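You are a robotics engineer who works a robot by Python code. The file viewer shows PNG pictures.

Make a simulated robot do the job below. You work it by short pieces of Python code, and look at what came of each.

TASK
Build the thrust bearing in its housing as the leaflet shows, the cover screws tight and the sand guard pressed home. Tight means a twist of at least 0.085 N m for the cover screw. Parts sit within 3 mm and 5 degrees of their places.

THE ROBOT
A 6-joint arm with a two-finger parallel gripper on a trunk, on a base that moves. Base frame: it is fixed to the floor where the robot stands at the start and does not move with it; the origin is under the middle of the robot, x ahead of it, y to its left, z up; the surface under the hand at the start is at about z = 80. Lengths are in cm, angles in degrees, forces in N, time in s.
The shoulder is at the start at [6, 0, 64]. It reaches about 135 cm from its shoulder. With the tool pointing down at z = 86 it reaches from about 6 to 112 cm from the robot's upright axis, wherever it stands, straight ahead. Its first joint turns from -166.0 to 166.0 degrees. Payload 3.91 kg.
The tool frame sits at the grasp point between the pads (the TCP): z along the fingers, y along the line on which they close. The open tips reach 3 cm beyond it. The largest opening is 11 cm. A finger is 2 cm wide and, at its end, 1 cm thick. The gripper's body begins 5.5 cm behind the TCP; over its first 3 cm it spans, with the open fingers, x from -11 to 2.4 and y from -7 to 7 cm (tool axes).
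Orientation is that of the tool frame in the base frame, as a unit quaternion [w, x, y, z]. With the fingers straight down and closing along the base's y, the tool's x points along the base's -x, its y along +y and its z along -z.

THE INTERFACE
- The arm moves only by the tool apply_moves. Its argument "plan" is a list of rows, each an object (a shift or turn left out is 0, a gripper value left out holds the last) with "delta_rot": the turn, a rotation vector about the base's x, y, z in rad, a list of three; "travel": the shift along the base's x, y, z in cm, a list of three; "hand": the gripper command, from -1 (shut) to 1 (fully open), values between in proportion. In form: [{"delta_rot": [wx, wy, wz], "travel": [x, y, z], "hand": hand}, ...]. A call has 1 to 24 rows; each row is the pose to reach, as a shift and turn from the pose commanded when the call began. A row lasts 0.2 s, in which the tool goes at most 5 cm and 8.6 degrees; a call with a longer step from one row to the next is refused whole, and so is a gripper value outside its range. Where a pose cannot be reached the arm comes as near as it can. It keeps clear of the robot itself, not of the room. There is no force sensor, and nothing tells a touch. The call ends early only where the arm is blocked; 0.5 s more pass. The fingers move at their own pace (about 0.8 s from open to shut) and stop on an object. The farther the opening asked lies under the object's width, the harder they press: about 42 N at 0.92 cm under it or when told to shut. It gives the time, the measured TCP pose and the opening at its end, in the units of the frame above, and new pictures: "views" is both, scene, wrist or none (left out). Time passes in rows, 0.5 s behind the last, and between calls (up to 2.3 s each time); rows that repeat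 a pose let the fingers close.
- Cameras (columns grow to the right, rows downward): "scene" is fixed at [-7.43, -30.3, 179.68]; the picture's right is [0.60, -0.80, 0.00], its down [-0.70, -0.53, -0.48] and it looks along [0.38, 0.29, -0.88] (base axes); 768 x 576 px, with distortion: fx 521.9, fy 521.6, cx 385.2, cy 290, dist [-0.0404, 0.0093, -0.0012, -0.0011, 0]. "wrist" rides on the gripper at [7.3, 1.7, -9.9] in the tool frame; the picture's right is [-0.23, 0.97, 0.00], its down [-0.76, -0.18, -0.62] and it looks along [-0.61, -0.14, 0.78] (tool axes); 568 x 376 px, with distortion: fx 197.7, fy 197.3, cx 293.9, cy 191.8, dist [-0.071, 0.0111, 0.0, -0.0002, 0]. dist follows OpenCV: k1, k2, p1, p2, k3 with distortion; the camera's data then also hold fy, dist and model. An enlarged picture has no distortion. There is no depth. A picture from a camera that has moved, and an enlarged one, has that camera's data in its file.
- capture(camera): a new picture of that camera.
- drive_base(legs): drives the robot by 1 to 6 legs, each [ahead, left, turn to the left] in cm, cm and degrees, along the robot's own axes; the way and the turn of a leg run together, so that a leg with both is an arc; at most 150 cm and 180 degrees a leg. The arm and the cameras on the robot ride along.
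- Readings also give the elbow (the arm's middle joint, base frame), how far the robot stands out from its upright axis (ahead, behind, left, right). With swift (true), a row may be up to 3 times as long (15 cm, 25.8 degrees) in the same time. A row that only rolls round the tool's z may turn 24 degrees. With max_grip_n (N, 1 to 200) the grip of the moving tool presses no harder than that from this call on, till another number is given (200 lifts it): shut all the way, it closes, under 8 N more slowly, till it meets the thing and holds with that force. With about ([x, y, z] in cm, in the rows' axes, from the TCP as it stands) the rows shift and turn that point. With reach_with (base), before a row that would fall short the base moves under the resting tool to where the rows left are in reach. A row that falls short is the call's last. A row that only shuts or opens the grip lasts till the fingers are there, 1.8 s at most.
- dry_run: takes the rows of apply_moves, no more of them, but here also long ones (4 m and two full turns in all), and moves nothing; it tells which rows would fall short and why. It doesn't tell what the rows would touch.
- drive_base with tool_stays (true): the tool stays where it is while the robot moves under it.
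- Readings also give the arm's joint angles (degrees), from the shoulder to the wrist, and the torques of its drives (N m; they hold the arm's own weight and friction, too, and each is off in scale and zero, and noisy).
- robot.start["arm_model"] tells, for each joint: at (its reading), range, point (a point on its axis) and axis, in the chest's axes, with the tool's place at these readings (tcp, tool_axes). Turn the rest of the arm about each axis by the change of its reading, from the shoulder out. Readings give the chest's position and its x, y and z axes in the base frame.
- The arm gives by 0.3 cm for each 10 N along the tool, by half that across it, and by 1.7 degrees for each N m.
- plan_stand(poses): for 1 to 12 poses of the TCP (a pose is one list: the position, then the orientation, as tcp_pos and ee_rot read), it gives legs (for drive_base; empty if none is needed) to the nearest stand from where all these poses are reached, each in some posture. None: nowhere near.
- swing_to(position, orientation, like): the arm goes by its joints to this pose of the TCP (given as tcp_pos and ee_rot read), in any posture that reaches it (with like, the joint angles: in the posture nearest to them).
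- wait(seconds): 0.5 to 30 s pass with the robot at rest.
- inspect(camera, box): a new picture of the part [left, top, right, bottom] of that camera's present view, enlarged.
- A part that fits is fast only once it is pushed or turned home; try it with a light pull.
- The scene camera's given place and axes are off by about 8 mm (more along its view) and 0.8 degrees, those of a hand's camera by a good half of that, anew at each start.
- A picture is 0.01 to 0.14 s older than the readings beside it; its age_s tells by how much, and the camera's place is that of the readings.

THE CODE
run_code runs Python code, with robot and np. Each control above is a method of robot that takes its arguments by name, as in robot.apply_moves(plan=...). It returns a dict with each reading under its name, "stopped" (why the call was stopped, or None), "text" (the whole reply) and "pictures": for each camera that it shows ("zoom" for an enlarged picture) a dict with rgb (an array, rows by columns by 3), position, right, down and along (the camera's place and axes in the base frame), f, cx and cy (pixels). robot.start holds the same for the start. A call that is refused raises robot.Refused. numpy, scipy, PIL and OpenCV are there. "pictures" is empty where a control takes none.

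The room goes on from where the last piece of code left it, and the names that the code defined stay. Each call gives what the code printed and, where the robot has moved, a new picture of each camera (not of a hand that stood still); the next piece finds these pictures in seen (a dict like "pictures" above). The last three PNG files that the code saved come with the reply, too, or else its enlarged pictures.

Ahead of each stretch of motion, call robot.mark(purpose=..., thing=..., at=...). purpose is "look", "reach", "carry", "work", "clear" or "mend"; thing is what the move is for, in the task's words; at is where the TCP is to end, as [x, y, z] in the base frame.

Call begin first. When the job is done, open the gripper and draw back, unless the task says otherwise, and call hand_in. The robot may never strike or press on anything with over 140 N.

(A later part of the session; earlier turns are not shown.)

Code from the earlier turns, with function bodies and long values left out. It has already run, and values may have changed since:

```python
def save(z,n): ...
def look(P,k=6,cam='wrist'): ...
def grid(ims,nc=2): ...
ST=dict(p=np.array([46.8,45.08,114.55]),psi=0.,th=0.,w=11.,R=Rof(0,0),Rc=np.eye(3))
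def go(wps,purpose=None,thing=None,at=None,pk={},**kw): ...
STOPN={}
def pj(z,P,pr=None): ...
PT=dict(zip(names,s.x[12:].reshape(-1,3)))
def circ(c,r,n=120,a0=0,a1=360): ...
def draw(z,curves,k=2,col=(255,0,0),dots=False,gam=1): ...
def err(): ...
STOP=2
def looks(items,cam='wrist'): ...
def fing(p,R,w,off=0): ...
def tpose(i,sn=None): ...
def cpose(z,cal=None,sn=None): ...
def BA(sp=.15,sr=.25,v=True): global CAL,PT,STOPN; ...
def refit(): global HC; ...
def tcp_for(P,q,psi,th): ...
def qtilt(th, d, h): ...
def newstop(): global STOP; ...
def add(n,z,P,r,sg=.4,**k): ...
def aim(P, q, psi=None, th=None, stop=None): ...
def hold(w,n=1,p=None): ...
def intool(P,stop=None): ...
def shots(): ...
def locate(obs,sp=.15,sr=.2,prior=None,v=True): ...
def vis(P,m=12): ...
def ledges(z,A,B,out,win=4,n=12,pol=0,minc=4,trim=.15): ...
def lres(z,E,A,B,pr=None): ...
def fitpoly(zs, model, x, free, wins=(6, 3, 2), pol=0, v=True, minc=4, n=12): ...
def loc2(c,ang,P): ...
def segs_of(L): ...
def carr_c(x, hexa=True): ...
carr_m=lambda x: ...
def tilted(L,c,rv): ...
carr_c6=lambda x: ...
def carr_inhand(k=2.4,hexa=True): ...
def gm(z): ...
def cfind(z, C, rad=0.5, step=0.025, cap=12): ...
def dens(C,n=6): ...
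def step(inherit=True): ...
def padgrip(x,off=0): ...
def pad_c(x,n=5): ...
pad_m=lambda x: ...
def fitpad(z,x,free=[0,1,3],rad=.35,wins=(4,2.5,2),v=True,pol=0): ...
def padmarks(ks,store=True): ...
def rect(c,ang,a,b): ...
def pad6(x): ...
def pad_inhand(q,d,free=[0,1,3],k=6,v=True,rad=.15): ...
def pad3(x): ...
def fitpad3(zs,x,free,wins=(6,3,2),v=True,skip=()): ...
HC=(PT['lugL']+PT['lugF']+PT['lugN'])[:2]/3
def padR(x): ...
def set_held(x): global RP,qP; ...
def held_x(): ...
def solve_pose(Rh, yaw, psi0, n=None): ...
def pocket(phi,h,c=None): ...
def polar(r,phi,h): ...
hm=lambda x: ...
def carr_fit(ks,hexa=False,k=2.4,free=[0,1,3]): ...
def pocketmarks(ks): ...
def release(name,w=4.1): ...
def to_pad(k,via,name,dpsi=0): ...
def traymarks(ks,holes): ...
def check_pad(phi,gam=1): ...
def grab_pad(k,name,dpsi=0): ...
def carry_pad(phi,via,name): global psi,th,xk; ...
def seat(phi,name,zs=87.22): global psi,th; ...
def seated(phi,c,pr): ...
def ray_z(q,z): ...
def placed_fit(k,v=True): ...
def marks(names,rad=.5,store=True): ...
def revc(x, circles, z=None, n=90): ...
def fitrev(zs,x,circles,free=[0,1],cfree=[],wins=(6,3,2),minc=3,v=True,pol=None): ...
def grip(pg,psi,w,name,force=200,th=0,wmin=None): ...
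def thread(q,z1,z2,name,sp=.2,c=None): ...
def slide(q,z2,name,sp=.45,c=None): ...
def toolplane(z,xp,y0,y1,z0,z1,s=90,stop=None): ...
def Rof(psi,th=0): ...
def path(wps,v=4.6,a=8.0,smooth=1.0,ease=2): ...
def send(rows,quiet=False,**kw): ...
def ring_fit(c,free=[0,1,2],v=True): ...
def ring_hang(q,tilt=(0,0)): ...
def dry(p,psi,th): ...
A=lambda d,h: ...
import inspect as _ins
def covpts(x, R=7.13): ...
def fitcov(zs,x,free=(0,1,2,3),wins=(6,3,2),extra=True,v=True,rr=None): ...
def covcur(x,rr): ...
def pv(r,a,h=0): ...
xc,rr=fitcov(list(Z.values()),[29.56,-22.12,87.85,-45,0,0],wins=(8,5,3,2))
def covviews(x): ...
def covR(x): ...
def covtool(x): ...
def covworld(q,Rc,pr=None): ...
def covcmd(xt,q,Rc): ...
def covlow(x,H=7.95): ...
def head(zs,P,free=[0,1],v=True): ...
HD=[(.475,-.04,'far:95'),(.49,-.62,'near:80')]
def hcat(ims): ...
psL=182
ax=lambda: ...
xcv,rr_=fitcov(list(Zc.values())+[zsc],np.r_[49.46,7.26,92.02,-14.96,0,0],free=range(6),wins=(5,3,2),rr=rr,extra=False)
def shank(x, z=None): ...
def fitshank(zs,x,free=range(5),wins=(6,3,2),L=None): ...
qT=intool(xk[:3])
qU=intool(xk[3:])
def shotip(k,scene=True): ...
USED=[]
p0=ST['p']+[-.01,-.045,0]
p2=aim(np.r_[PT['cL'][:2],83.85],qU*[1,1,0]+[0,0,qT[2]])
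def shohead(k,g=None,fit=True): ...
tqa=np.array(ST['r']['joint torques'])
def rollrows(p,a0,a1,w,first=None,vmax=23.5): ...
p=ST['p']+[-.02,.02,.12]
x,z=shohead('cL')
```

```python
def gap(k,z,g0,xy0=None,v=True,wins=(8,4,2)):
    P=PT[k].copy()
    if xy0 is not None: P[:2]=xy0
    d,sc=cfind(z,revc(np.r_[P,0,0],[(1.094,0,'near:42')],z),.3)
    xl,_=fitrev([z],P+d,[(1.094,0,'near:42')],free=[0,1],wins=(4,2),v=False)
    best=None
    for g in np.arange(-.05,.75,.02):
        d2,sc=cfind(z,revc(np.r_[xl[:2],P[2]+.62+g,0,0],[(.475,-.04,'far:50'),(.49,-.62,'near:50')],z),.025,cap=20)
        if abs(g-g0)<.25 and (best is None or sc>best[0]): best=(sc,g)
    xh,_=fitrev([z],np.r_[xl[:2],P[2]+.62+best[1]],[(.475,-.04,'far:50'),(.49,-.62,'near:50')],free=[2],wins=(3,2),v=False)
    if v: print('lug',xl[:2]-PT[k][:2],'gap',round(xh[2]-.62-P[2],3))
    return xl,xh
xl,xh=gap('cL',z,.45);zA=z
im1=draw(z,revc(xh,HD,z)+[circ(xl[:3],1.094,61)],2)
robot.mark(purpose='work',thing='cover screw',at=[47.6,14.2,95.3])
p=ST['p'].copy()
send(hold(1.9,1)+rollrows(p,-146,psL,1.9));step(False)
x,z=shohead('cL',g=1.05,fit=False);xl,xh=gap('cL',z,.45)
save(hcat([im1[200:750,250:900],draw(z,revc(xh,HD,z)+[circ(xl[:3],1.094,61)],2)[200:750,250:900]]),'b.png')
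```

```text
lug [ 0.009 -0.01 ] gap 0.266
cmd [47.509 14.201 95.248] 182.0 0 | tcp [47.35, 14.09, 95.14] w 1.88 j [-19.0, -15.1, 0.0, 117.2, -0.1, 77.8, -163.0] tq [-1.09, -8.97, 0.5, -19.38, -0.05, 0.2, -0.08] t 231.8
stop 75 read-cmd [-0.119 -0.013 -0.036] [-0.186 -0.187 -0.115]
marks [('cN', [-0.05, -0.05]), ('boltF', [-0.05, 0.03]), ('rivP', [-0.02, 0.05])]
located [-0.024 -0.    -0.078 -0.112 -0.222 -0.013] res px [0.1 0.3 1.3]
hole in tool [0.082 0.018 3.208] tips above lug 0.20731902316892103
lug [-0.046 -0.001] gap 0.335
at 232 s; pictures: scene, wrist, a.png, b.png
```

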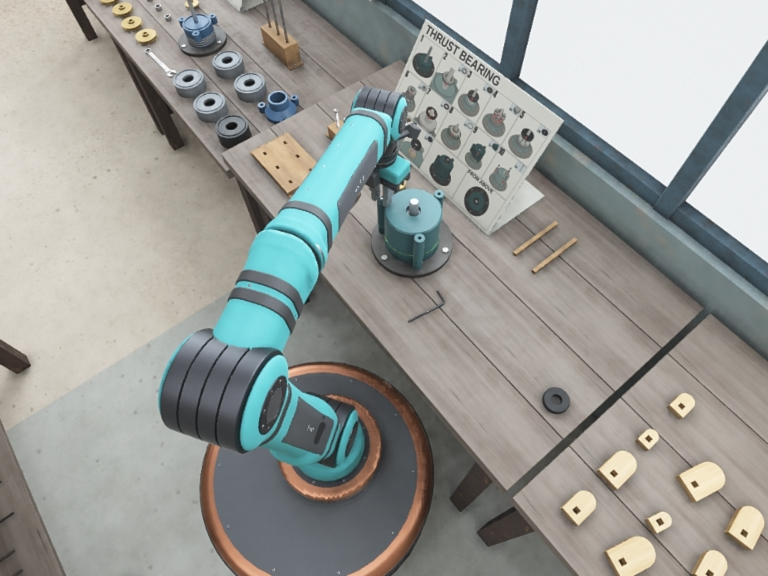

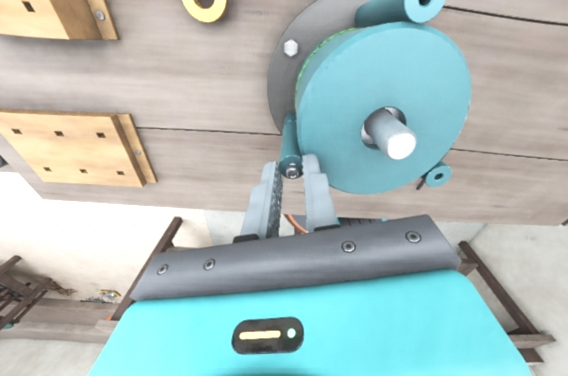

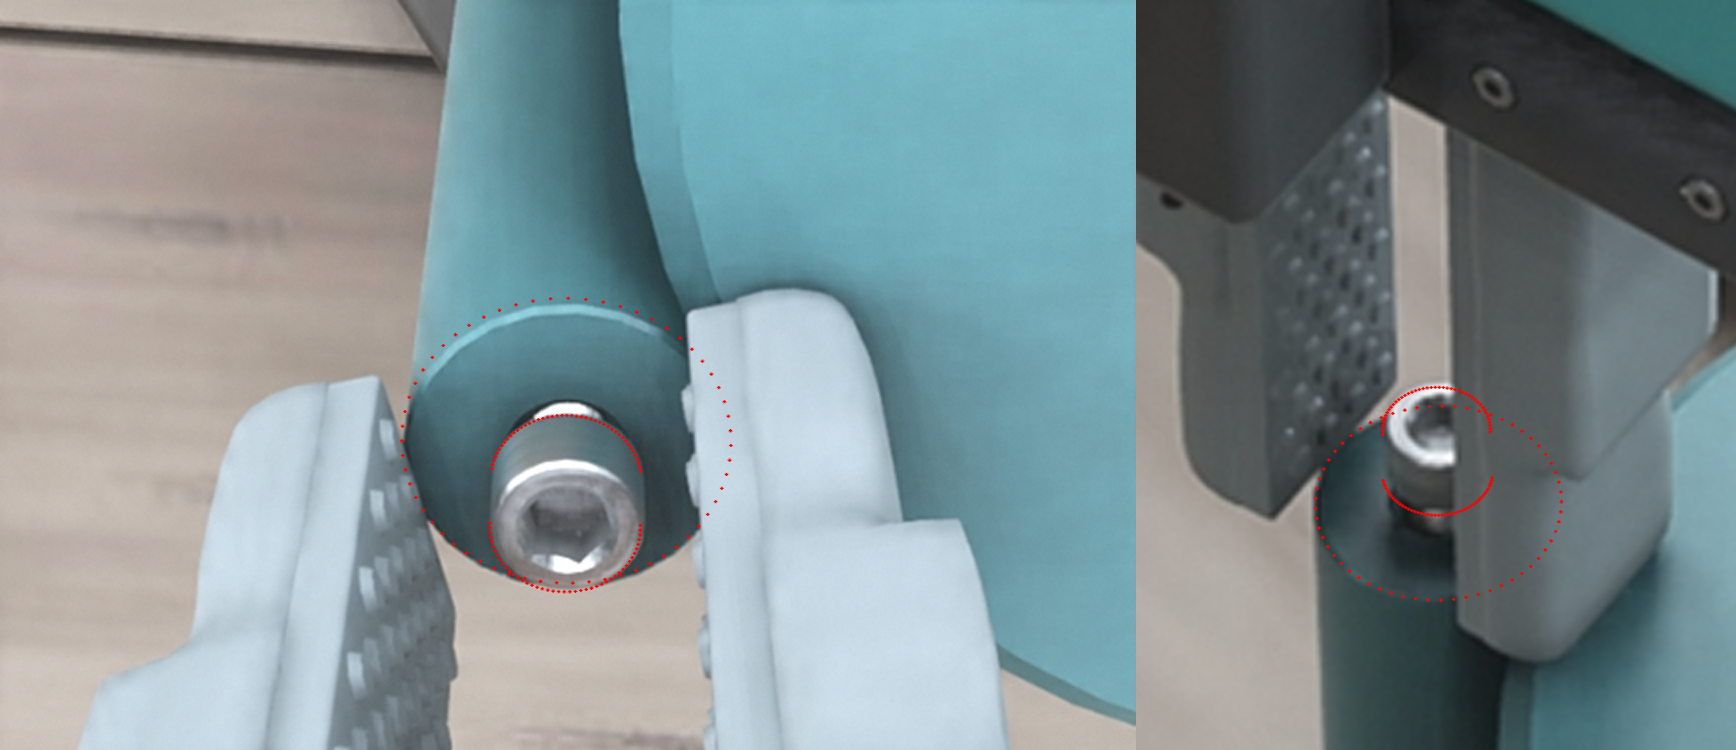

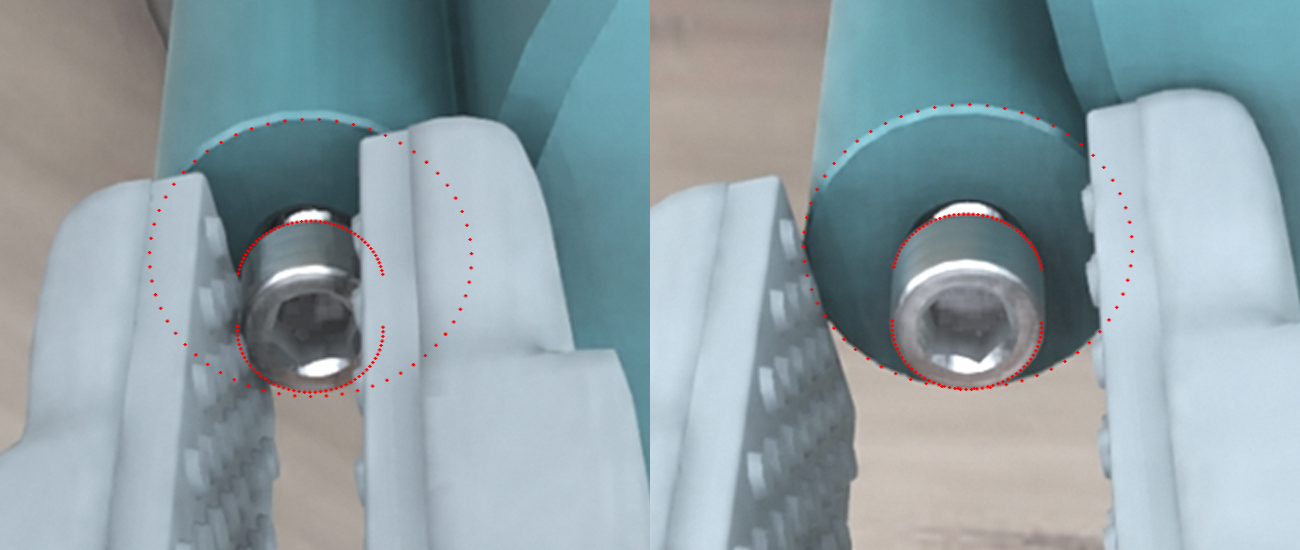

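```python
def stroke(a0,a1,p=None):
    p=ST['p'].copy() if p is None else p
    r=send([(p,a0,0,0)]+rollrows(p,a0,a1,0),quiet=True);step(False)
    print('end of stroke: w',r['width'],'j7',r['joint angles'][6],'tq',r['joint torques'],'z',r['tcp_pos'][2],r['stopped']);return r
def back(a1,a0,p=None):
    p=ST['p'].copy() if p is None else p
    r=send(hold(1.8,1)+rollrows(p,a1,a0,1.8),quiet=True);step(False);return r
def meas(k,g0):
    x,z=shohead(k,g=g0+.62,fit=False);xl,xh=gap(k,z,g0)
    zs=look(PT[k]+[0,0,1],6,'scene')
    xs,_=fitrev([zs],np.r_[PT[k][:2],xh[2]+.08],[(.475,-.04,'far:70')],free=[2],wins=(4,2),v=False);print('scene gap',round(xs[2]-.62-PT[k][2],3))
    uv=(pj(z,xh[:3])*2).astype(int)
    return np.pad(draw(z,[circ(xl[:3],1.094,61)],2),((300,300),(300,300),(0,0)))[uv[1]+300-280:uv[1]+300+170,uv[0]+300-230:uv[0]+300+230],xh[2]-.62-PT[k][2]
IM=[meas('cL',.35)[0]]
stroke(psL,-146);back(-146,psL)
im,g=meas('cL',.27);IM.append(im);save(hcat(IM),'b.png')
```

```text
marks [('cN', [0.0, 0.0]), ('boltF', [-0.02, 0.0]), ('rivP', [0.05, -0.1])]
located [-0.046 -0.008 -0.082 -0.095 -0.317  0.015] res px [0.1 0.2 0.9]
hole in tool [0.099 0.011 3.204] tips above lug 0.20325554652079347
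lug [-0.126  0.006] gap 0.221
scene gap 0.302
stop 76 read-cmd [-0.065 -0.12  -0.154] [-0.321 -0.257 -0.147]
end of stroke: w 0.82 j7 165.0 tq [-3.11, -11.33, 0.01, -20.18, 0.96, 0.51, 0.0] z 95.1 None
stop 77 read-cmd [-0.159 -0.041 -0.039] [ 0.033 -0.091  0.006]
marks [('cN', [-0.1, 0.08]), ('boltF', [0.08, 0.0]), ('rivP', [0.1, 0.0])]
located [ 0.084 -0.071 -0.009  0.081  0.597  0.211] res px [0.2 0.4 2.8]
hole in tool [ 0.022 -0.044  3.276] tips above lug 0.2760364723550026
lug [0.216 0.024] gap 0.319
scene gap 0.223
at 240 s; pictures: scene, wrist, a.png, b.png
```

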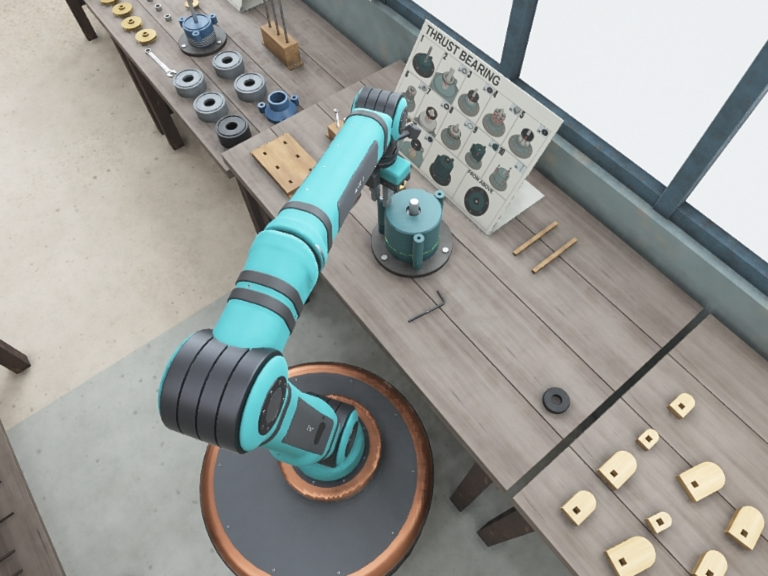

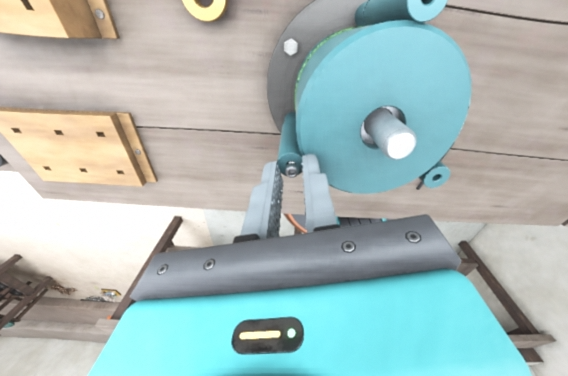

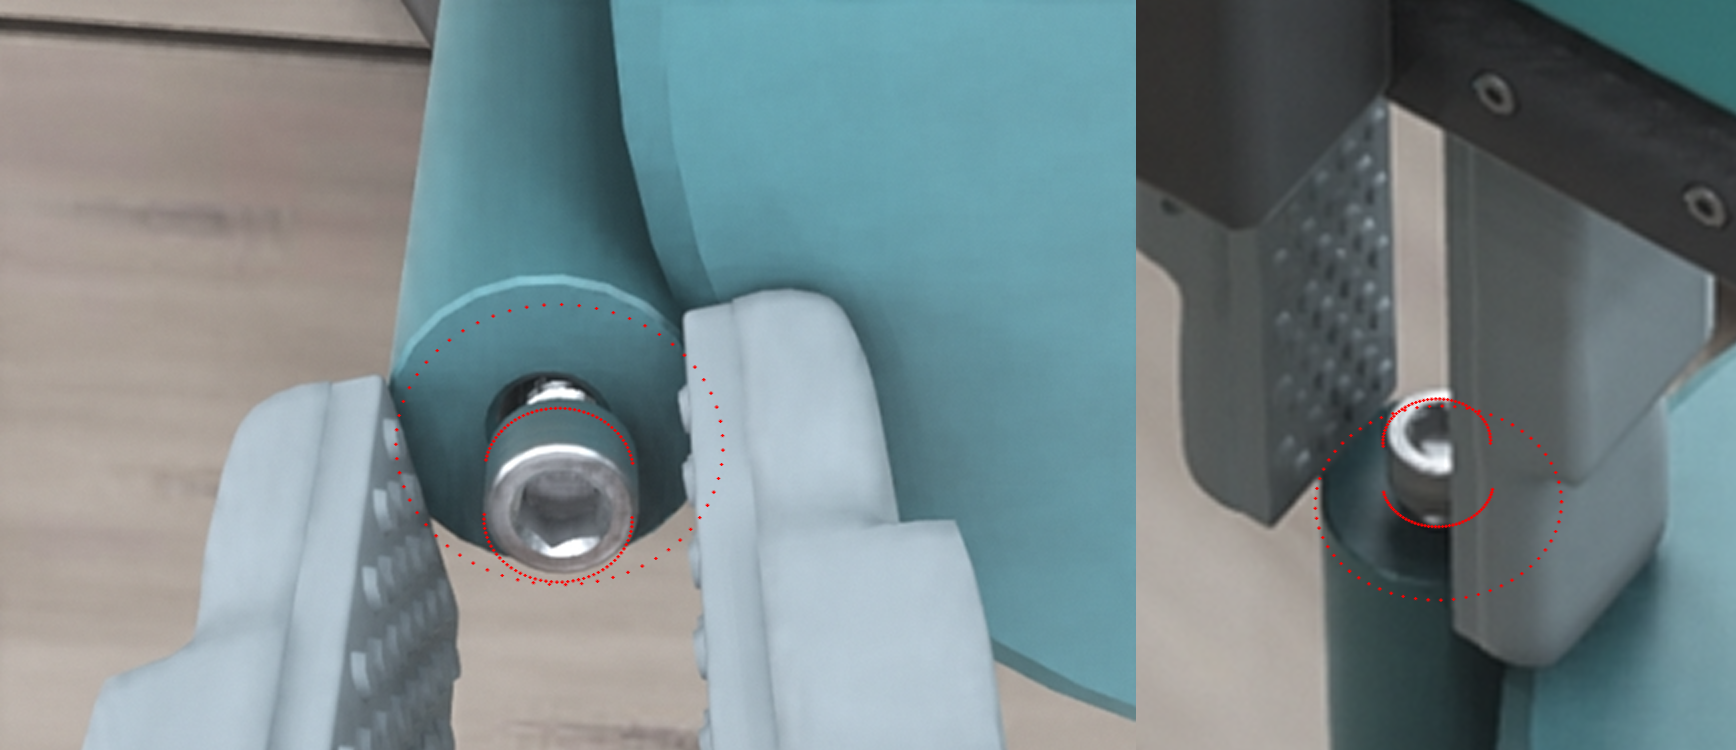

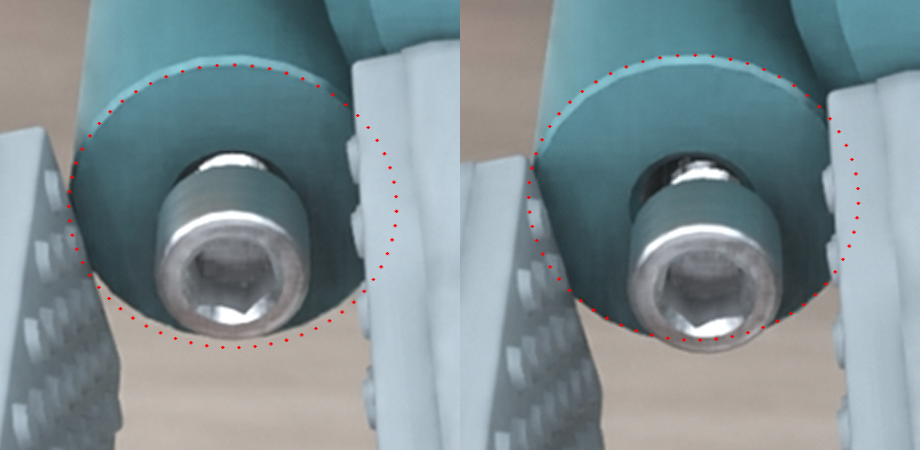

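```python
STOPN[STOP]=np.zeros(6)
obs,V=marks(['boltF','rivS','rivP','shaft','bush'],rad=.35,store=False);locate(obs)
Zc=looks([(k,PT[k],6) for k in('cL','cF','cN')]+[('c',np.r_[HC,92],3)])
zsc=look(np.r_[HC,92]+[-2,-2,-2],6,'scene')
xc2,_=fitcov([zsc],xcv,free=(0,1,3),wins=(8,5,3,2),rr=rr,extra=False)
xc3,_=fitcov(list(Zc.values())+[zsc],xc2,free=range(6),wins=(8,5,3,2),rr=rr,extra=False)
print(xcv)
save(draw(zsc,covcur(xcv,rr),2),'a.png');save(grid([draw(z,covcur(xcv,rr),1) for z in Zc.values()],2),'b.png')
```

```text
marks [('boltF', [0.05, 0.0]), ('rivP', [0.1, 0.0])]
located [-0.054 -0.023 -0.034 -0.036  0.025  0.093] res px [0.  0.2]
[ 49.507   7.322  91.958 -15.891   0.014   0.093] [0.344 1.094 5.811 1.598] n [(0, 29), (1, 26), (2, 54), (3, 55), (4, 56), (5, 60), (6, 103), (7, 51)] med 0.51
[ 49.466   7.32   91.991 -15.917   0.447   0.365] [0.344 1.094 5.811 1.598] n [(0, 31), (1, 39), (6, 4), (2, 25), (3, 25), (6, 4), (4, 60), (5, 52), (6, 10), (1, 12), (4, 19), (5, 27), (6, 35), (7, 41), (0, 25), (1, 25), (2, 44), (3, 53), (4, 44), (5, 59), (6, 110), (7, 52)] med 0.37
[ 49.438   7.296  91.958 -14.883   0.014   0.093]
at 240 s; pictures: a.png, b.png
```

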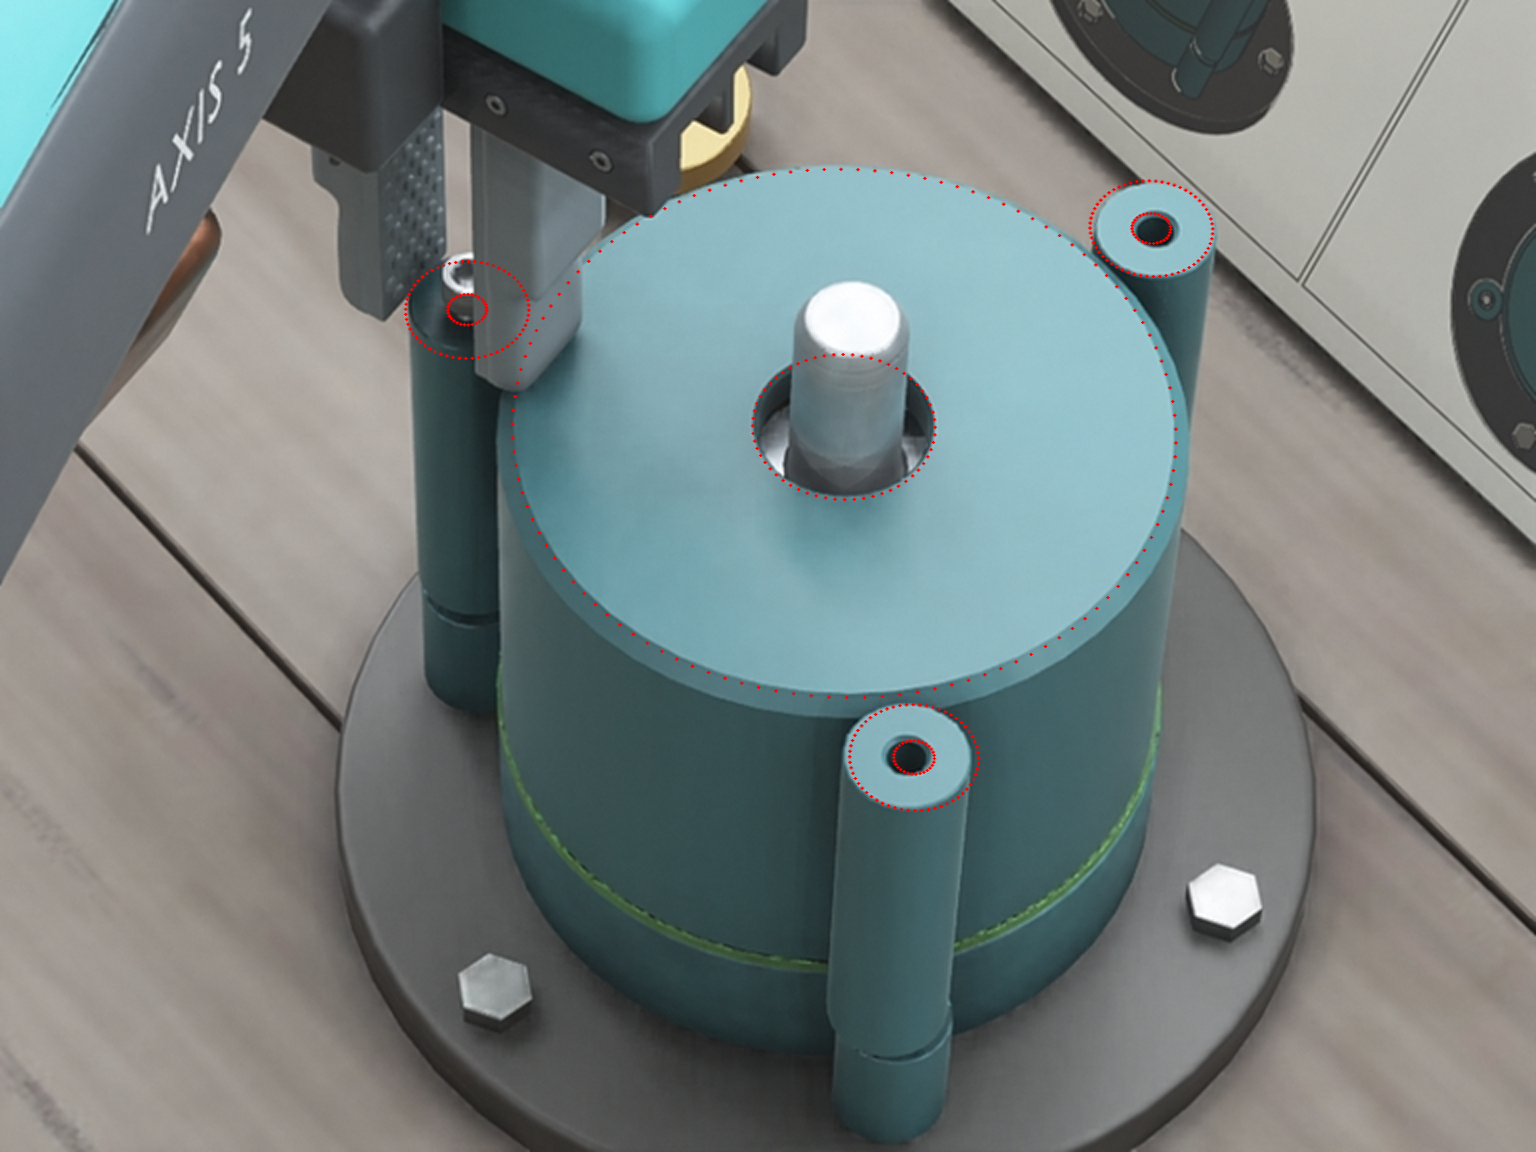

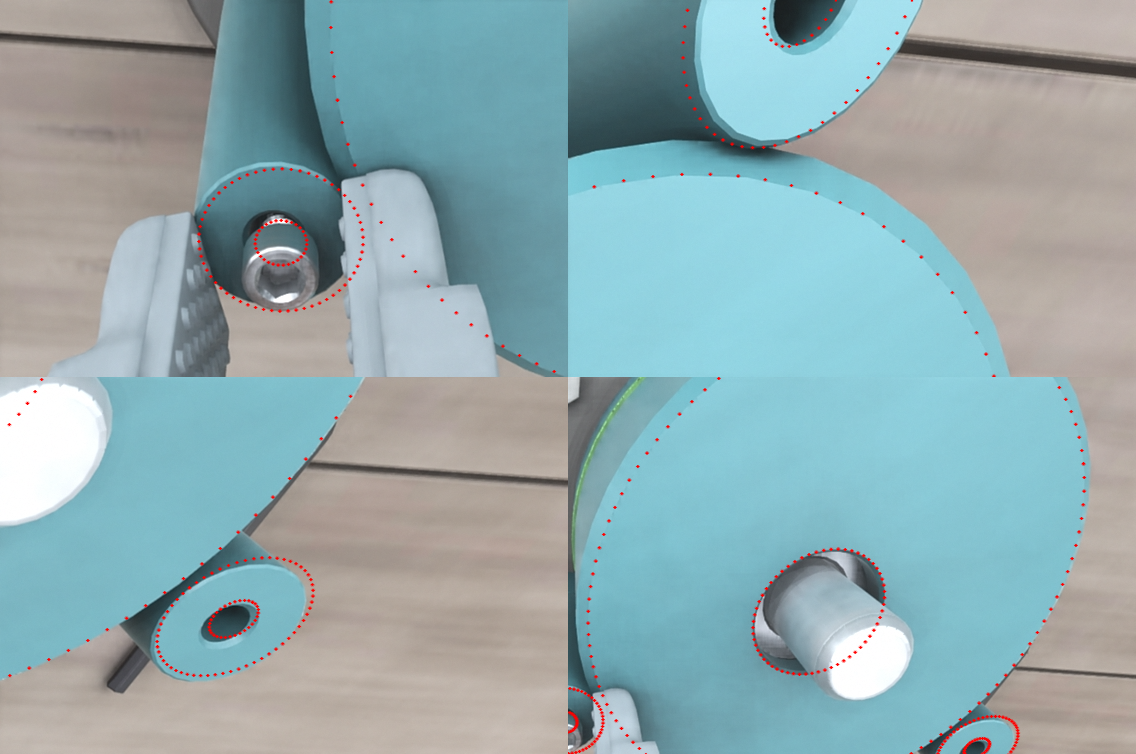

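```python
zs=look(PT['cL']+[0,0,1],6,'scene');z=Zc['cL']
xh,_=fitrev([z],np.r_[47.6,14.17,92.93],[(.475,-.04,'far:90'),(.49,-.62,'near:70')],free=[0,1],wins=(8,4,2))
xh,_=fitrev([z,zs],xh,[(.475,-.04,'far:90'),(.49,-.62,'near:70')],free=[0,1,2],wins=(4,3,2))
print('head in tool',intool(xh[:3]),'tcp',tpose(STOP)[0],'cover lugs',covpts(xc3))
us=pj(zs,PT['cL'])*6
F=fing(*tpose(STOP),ST['r']['width'])
cr=lambda im,u,w=300,a=350,b=400: np.pad(im,((800,800),(800,800),(0,0)))[int(u[1])+800-a:int(u[1])+800+b,int(u[0])+800-w:int(u[0])+800+w]
save(hcat([cr(draw(zs,revc(xh,HD,zs)+F,6,gam=.7),us,450,500,400),cr(draw(zs,[],6,gam=.7),us,450,500,400)]),'a.png')
save(draw(z,revc(xh,HD,z)+F+covcur(xc3,rr),3,gam=.7),'b.png')
```

```text
[47.591 14.18  92.93   0.     0.   ] [[0.475, -0.04], [0.49, -0.62]] n [38, 42] med 0.23
[47.612 14.174 92.964  0.     0.   ] [[0.475, -0.04], [0.49, -0.62]] n [38, 42, 21, 22] med 0.26
head in tool [0.158 0.008 2.249] tcp [47.455 14.178 95.214] cover lugs [array([47.731, 14.235, 92.056]), array([56.323,  5.365, 91.932]), array([44.344,  2.359, 91.985])]
at 240 s; pictures: a.png, b.png
```

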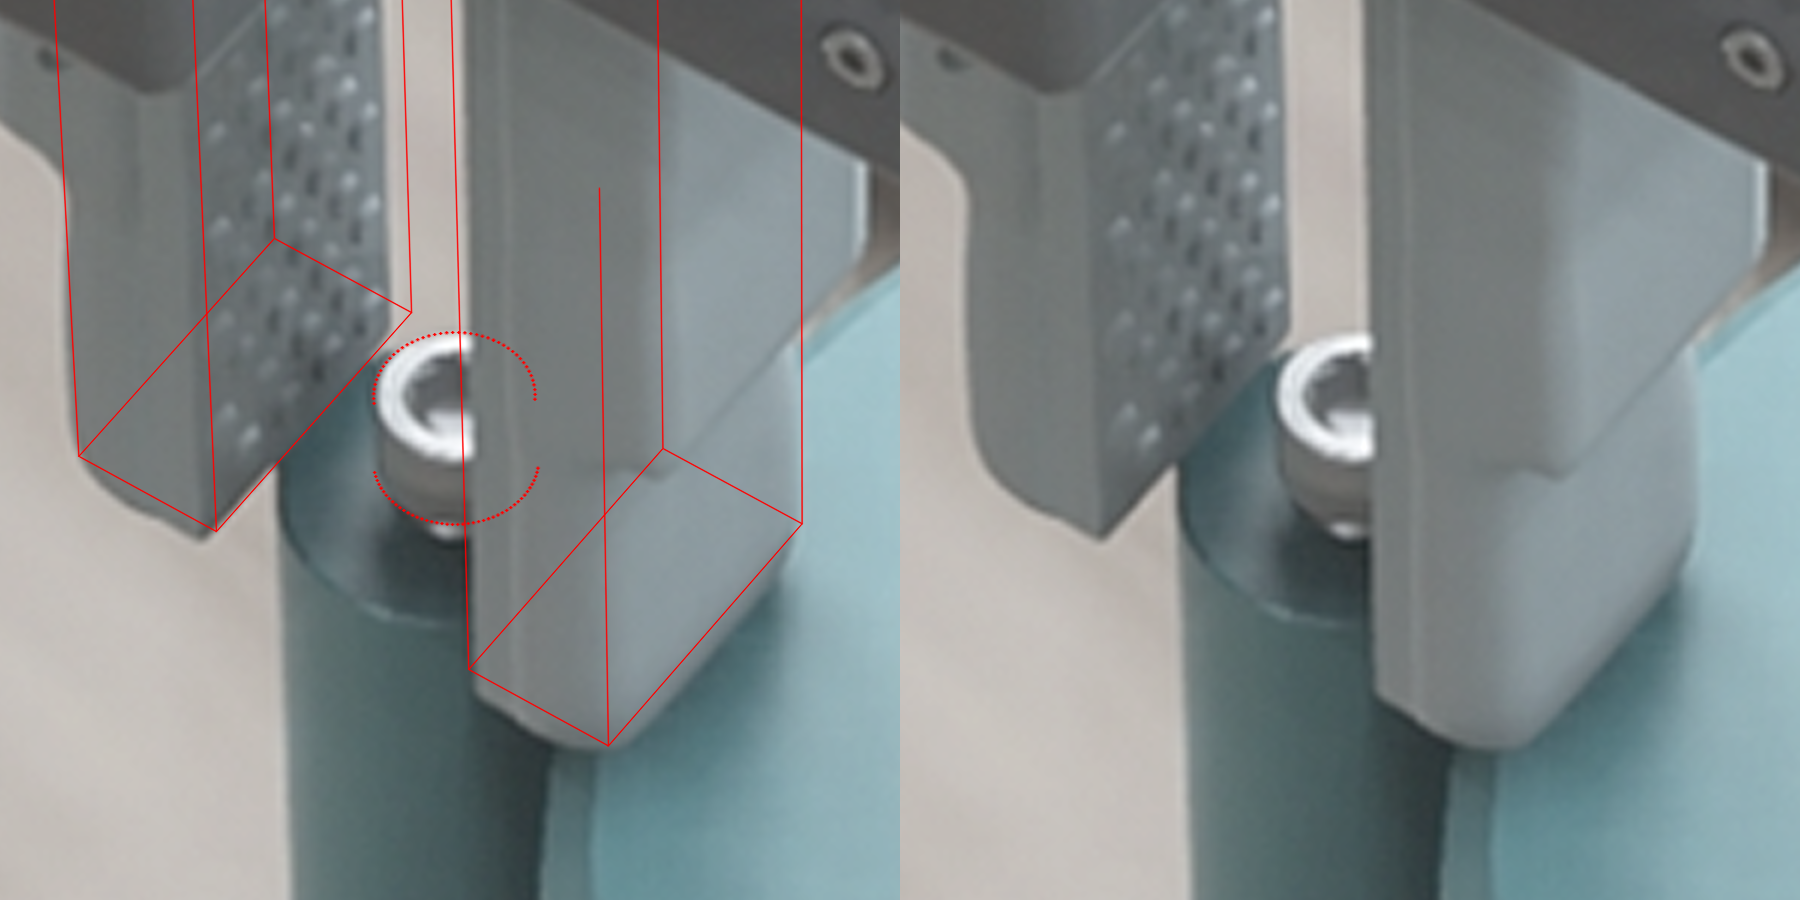

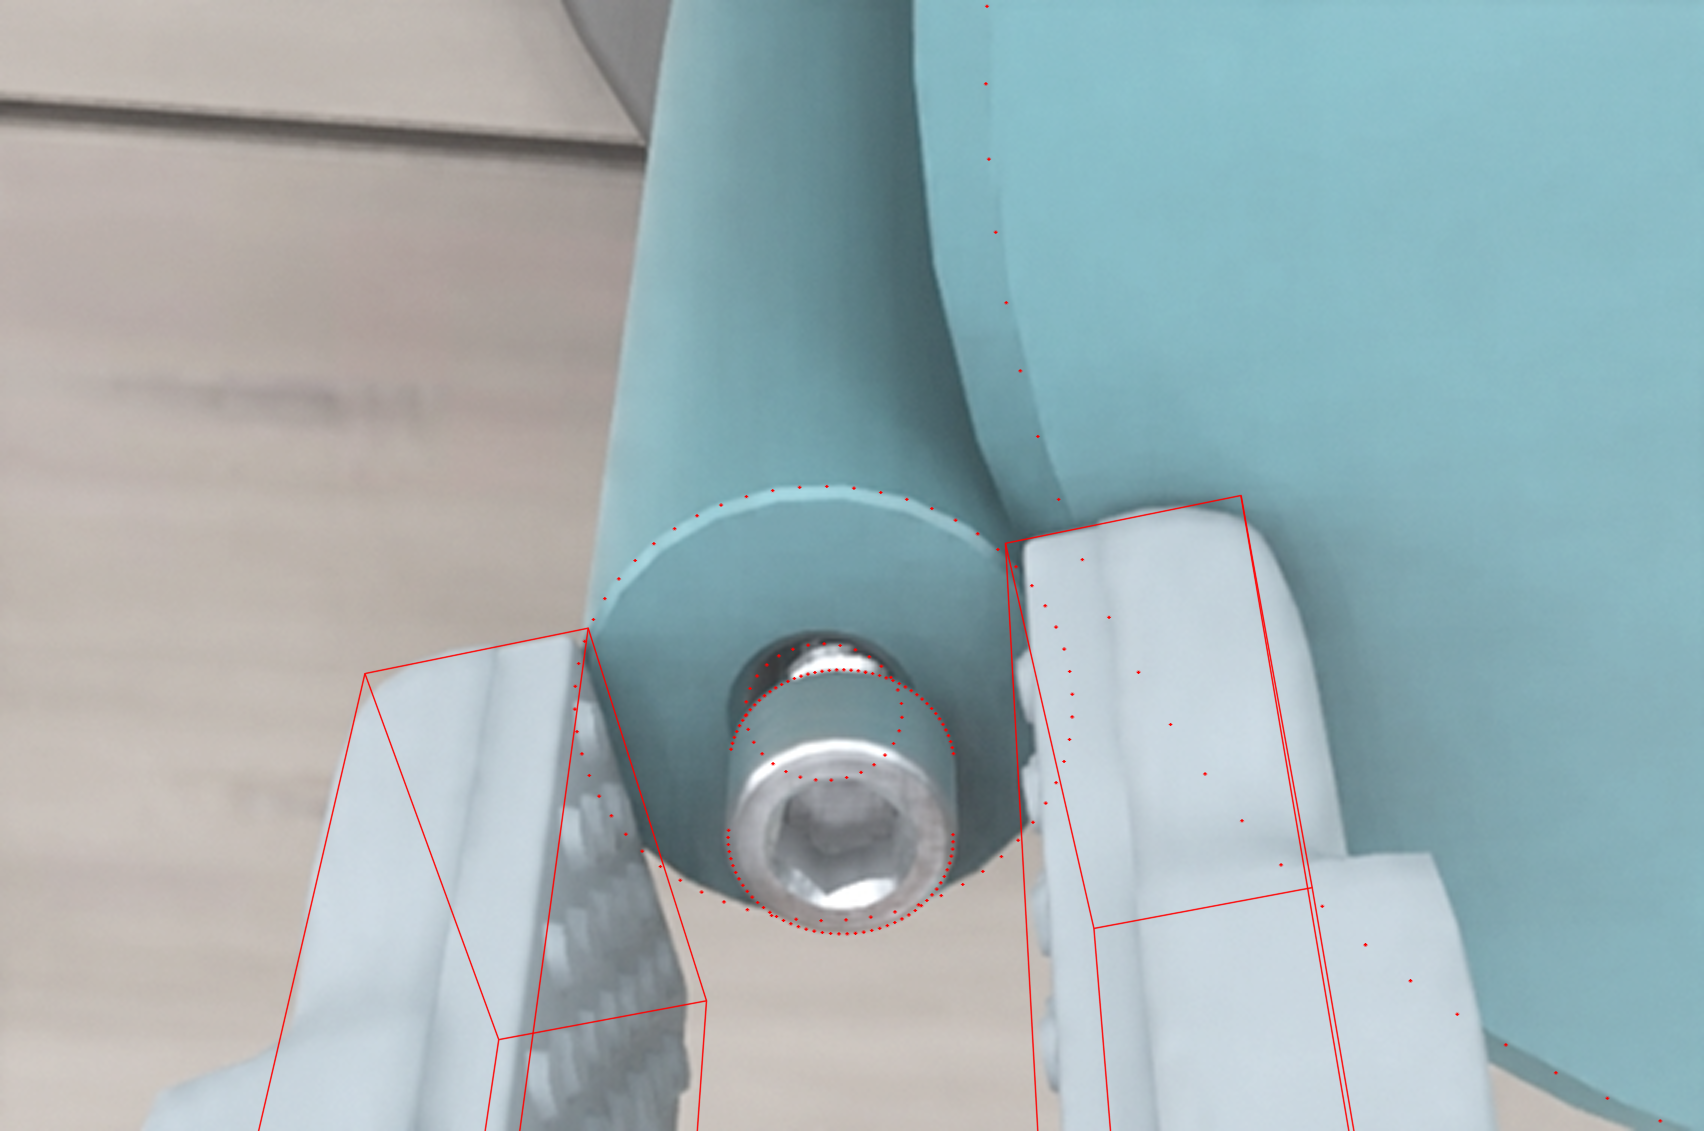

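```python
SA={'cL':np.array([47.612,14.174]),'cF':PT['lugF'][:2].copy(),'cN':PT['lugN'][:2].copy()};ZC=91.96
HD2=[(.475,-.04,'far:90'),(.49,-.62,'near:70')]
def meas(k,g0,scene=True,names=None):
    names=names or ['boltF','boltN','boltR','rivS','rivP','shaft','bush']
    obs,V=marks(names,rad=.35,store=False)
    if obs: locate(obs,prior=np.zeros(6),v=False)
    P=np.r_[SA[k],ZC+.62+g0]
    z=looks([('t',P-[0,0,.4],6)])['t'];zs=look(P,6,'scene')
    d,sc=cfind(z,revc(np.r_[P,0,0],HD2,z),.35,cap=20)
    xh,_=fitrev([z],P+d,HD2,free=[0,1],wins=(4,2),v=False)
    xs,_=fitrev([zs],P,[(.475,-.04,'far:80')],free=[2],wins=(4,2),v=False)
    p_,R_=tpose(STOP)
    print('n',STOPN[STOP][:3],'head',xh[:2]-SA[k],'in tool',intool(xh[:3]),'tips',round(p_[2]-3-ZC,2),'scene gap',round(xs[2]-.62-ZC,3))
    uv=(pj(z,xh[:3])*2).astype(int);us=pj(zs,P)*4
    cr=lambda im,u,w,a,b: np.pad(im,((600,600),(600,600),(0,0)))[int(u[1])+600-a:int(u[1])+600+b,int(u[0])+600-w:int(u[0])+600+w]
    im=hcat([cr(draw(z,revc(xh,HD2,z),2,gam=.8),uv,260,330,170),cr(draw(zs,revc(xs,HD2,zs)+fing(p_,R_,ST['r']['width']),4,gam=.8),us,260,200,300)])
    return im,xh
robot.mark(purpose='work',thing='cover screw',at=[47.6,14.2,95.4])
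send([(ST['p']+[.17,0,.17],psL,0,1.8)]);step(False)
im,xh=meas('cL',.38);save(im,'a.png')
```

```text
cmd [47.679 14.201 95.418] 182 0 | tcp [47.4, 14.09, 95.39] w 1.82 j [-18.8, -15.0, 0.0, 116.9, 0.1, 78.0, -163.2] tq [-1.2, -9.52, -0.2, -20.62, -0.14, 0.13, -0.09] t 241.0
stop 78 read-cmd [-0.105 -0.022 -0.157] [-0.025 -0.149 -0.14 ]
marks [('boltF', [0.05, 0.03]), ('rivP', [0.1, -0.02])]
n [-0.065 -0.026 -0.022] head [-0.01  -0.009] in tool [-0.01   0.008  2.436] tips 0.44 scene gap 0.193
at 241 s; pictures: scene, wrist, a.png
```

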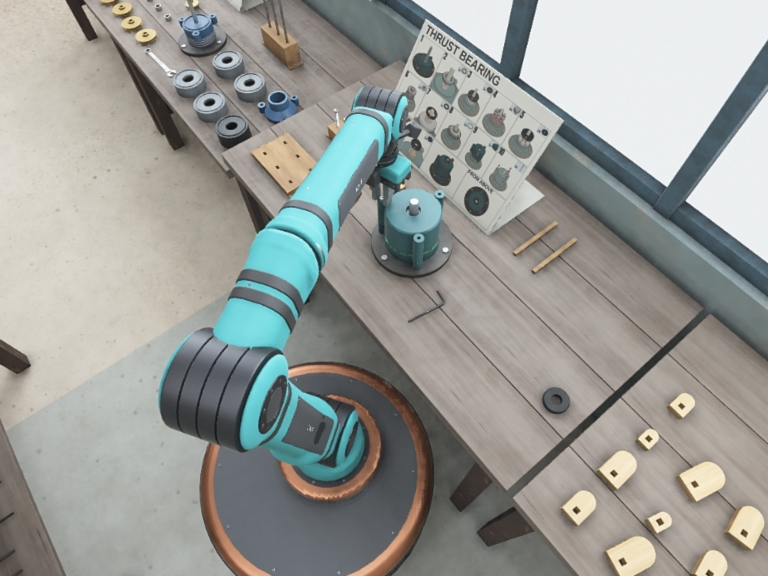

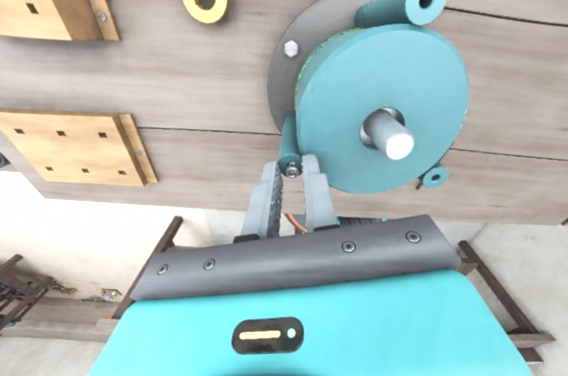

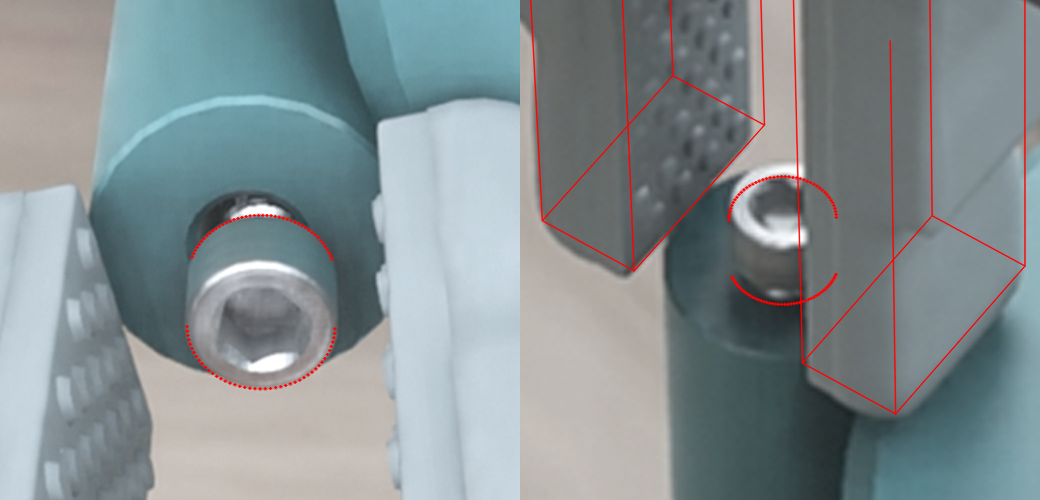

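```python
stroke(psL,-146);back(-146,10)
im1,xh=meas('cL',.29)
r=send(rollrows(ST['p'],10,psL,1.8),quiet=True);step(False)
im2,xh=meas('cL',.29);save(np.concatenate([im1,im2]),'a.png')
zsc=look(np.r_[HC,92]+[-2,-2,-2],6,'scene')
xc2,_=fitcov([zsc],xc2,free=(0,1,3),wins=(8,5,3,2),rr=rr,extra=False)
```

```text
stop 79 read-cmd [-0.185 -0.062 -0.098] [-0.334 -0.049 -0.227]
end of stroke: w 0.89 j7 165.2 tq [-2.04, -11.0, -0.11, -23.42, 0.36, -0.56, -0.12] z 95.29 None
stop 80 read-cmd [-0.131 -0.127 -0.211] [0.1   0.015 0.063]
marks [('boltN', [0.03, -0.02]), ('rivS', [0.05, -0.07]), ('rivP', [0.08, -0.05]), ('shaft', [0.2, -0.12])]
n [-0.073 -0.021 -0.12 ] head [-0.033 -0.008] in tool [ 0.034 -0.013  2.428] tips 0.34 scene gap 0.07
stop 81 read-cmd [0.084 0.019 0.008] [-0.163  0.313 -0.101]
marks [('boltF', [0.05, 0.05]), ('rivP', [0.08, 0.05]), ('shaft', [-0.05, 0.0])]
n [-0.028 -0.071 -0.134] head [ 0.042 -0.074] in tool [0.009 0.032 2.414] tips 0.32 scene gap 0.096
[ 49.506   7.334  91.958 -15.725   0.014   0.093] [0.344 1.094 5.811 1.598] n [(0, 31), (1, 29), (2, 50), (3, 55), (4, 57), (5, 60), (6, 106), (7, 51)] med 0.5
at 251 s; pictures: scene, wrist, a.png
```

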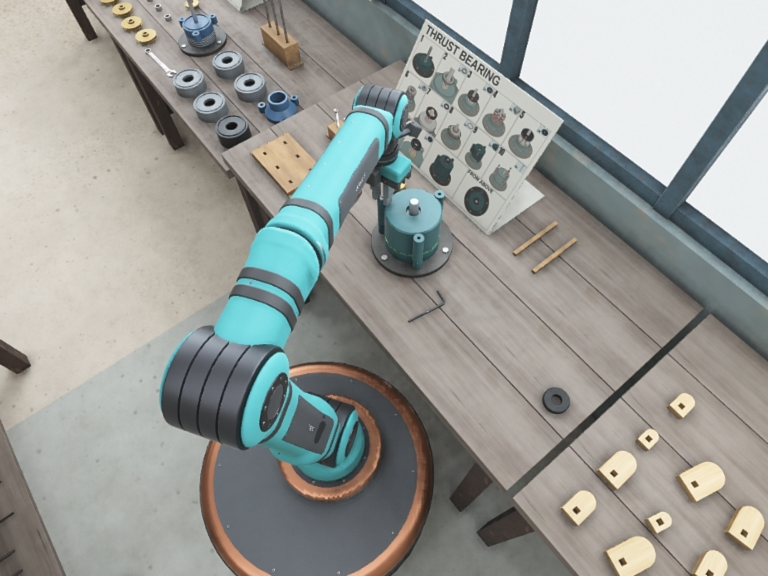

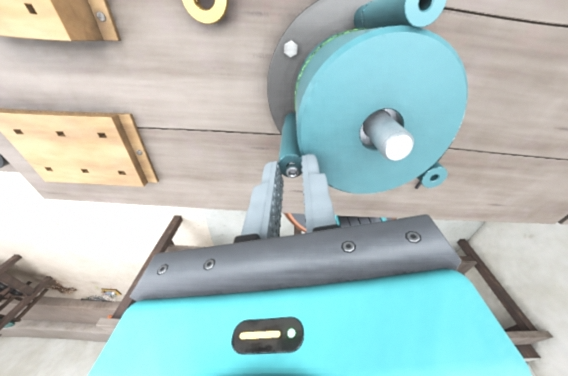

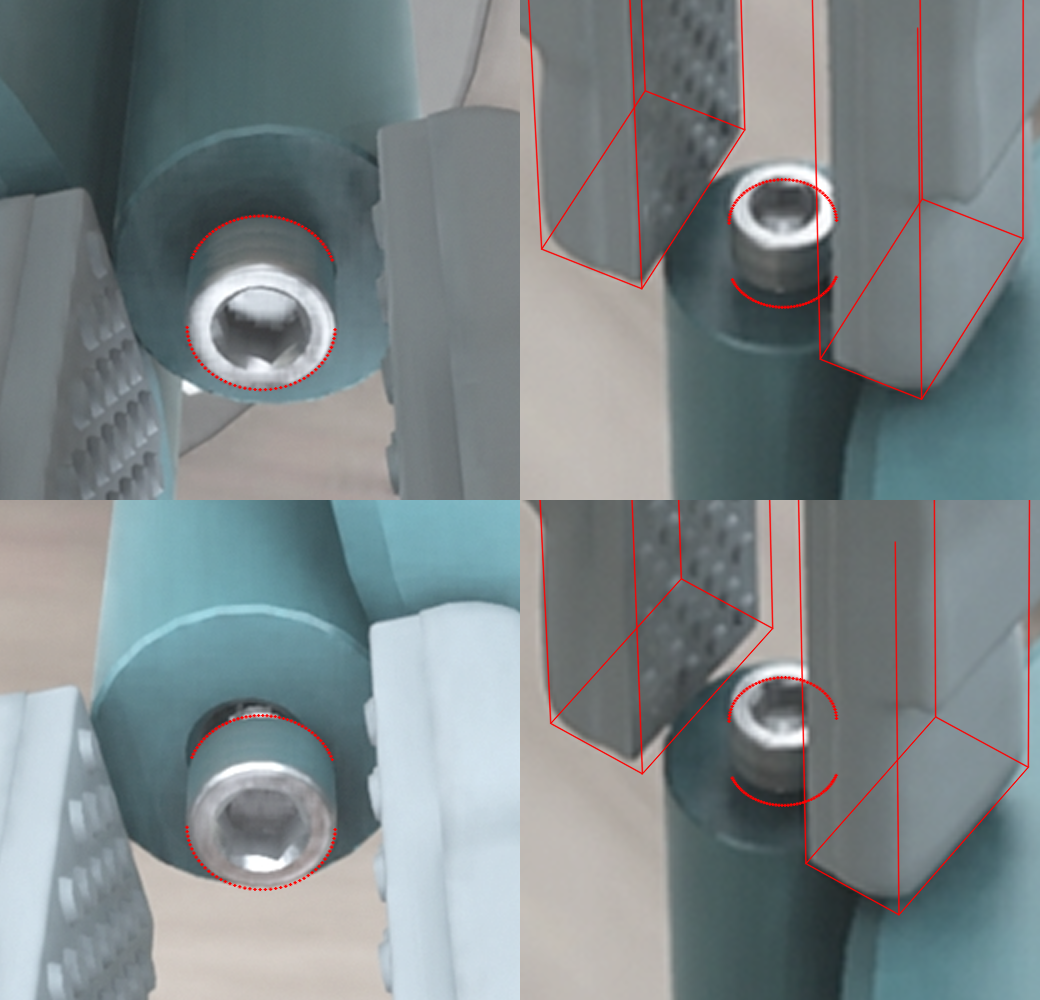

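```python
src=_ins.getsource(meas).replace("xs,_=fitrev([zs],P,[(.475,-.04,'far:80')],free=[2],wins=(4,2),v=False)","xs=scgap(zs,P)")
def scgap(zs,P):
    best=[]
    for dz in np.arange(-.2,.21,.01):
        C=revc(np.r_[P+[0,0,dz],0,0],[(.475,-.04,'far:70'),(.44,0,'near:60'),(.49,-.62,'near:50'),(.29,0,'all')],zs)
        best.append((cfind(zs,C,0.001,cap=30)[1],dz))
    return np.r_[P+[0,0,max(best)[1]],0,0]
exec(src,globals())
stroke(psL,-146);back(-146,psL,ST['p']-[0,0,.05])
im1,xh=meas('cL',.19);save(im1,'a.png')
```

```text
stop 82 read-cmd [-0.    -0.113 -0.126] [-0.254 -0.08  -0.021]
end of stroke: w 0.81 j7 165.0 tq [-1.99, -10.97, 0.26, -20.87, 0.28, 0.43, -0.05] z 95.44 None
stop 83 read-cmd [-0.1   -0.096  0.013] [0.001 0.008 0.164]
marks [('boltF', [0.08, -0.07]), ('rivP', [0.23, -0.15])]
n [-0.08   0.03   0.005] head [-0.015 -0.019] in tool [-0.003  0.077  2.603] tips 0.41 scene gap 0.19
at 259 s; pictures: scene, wrist, a.png
```

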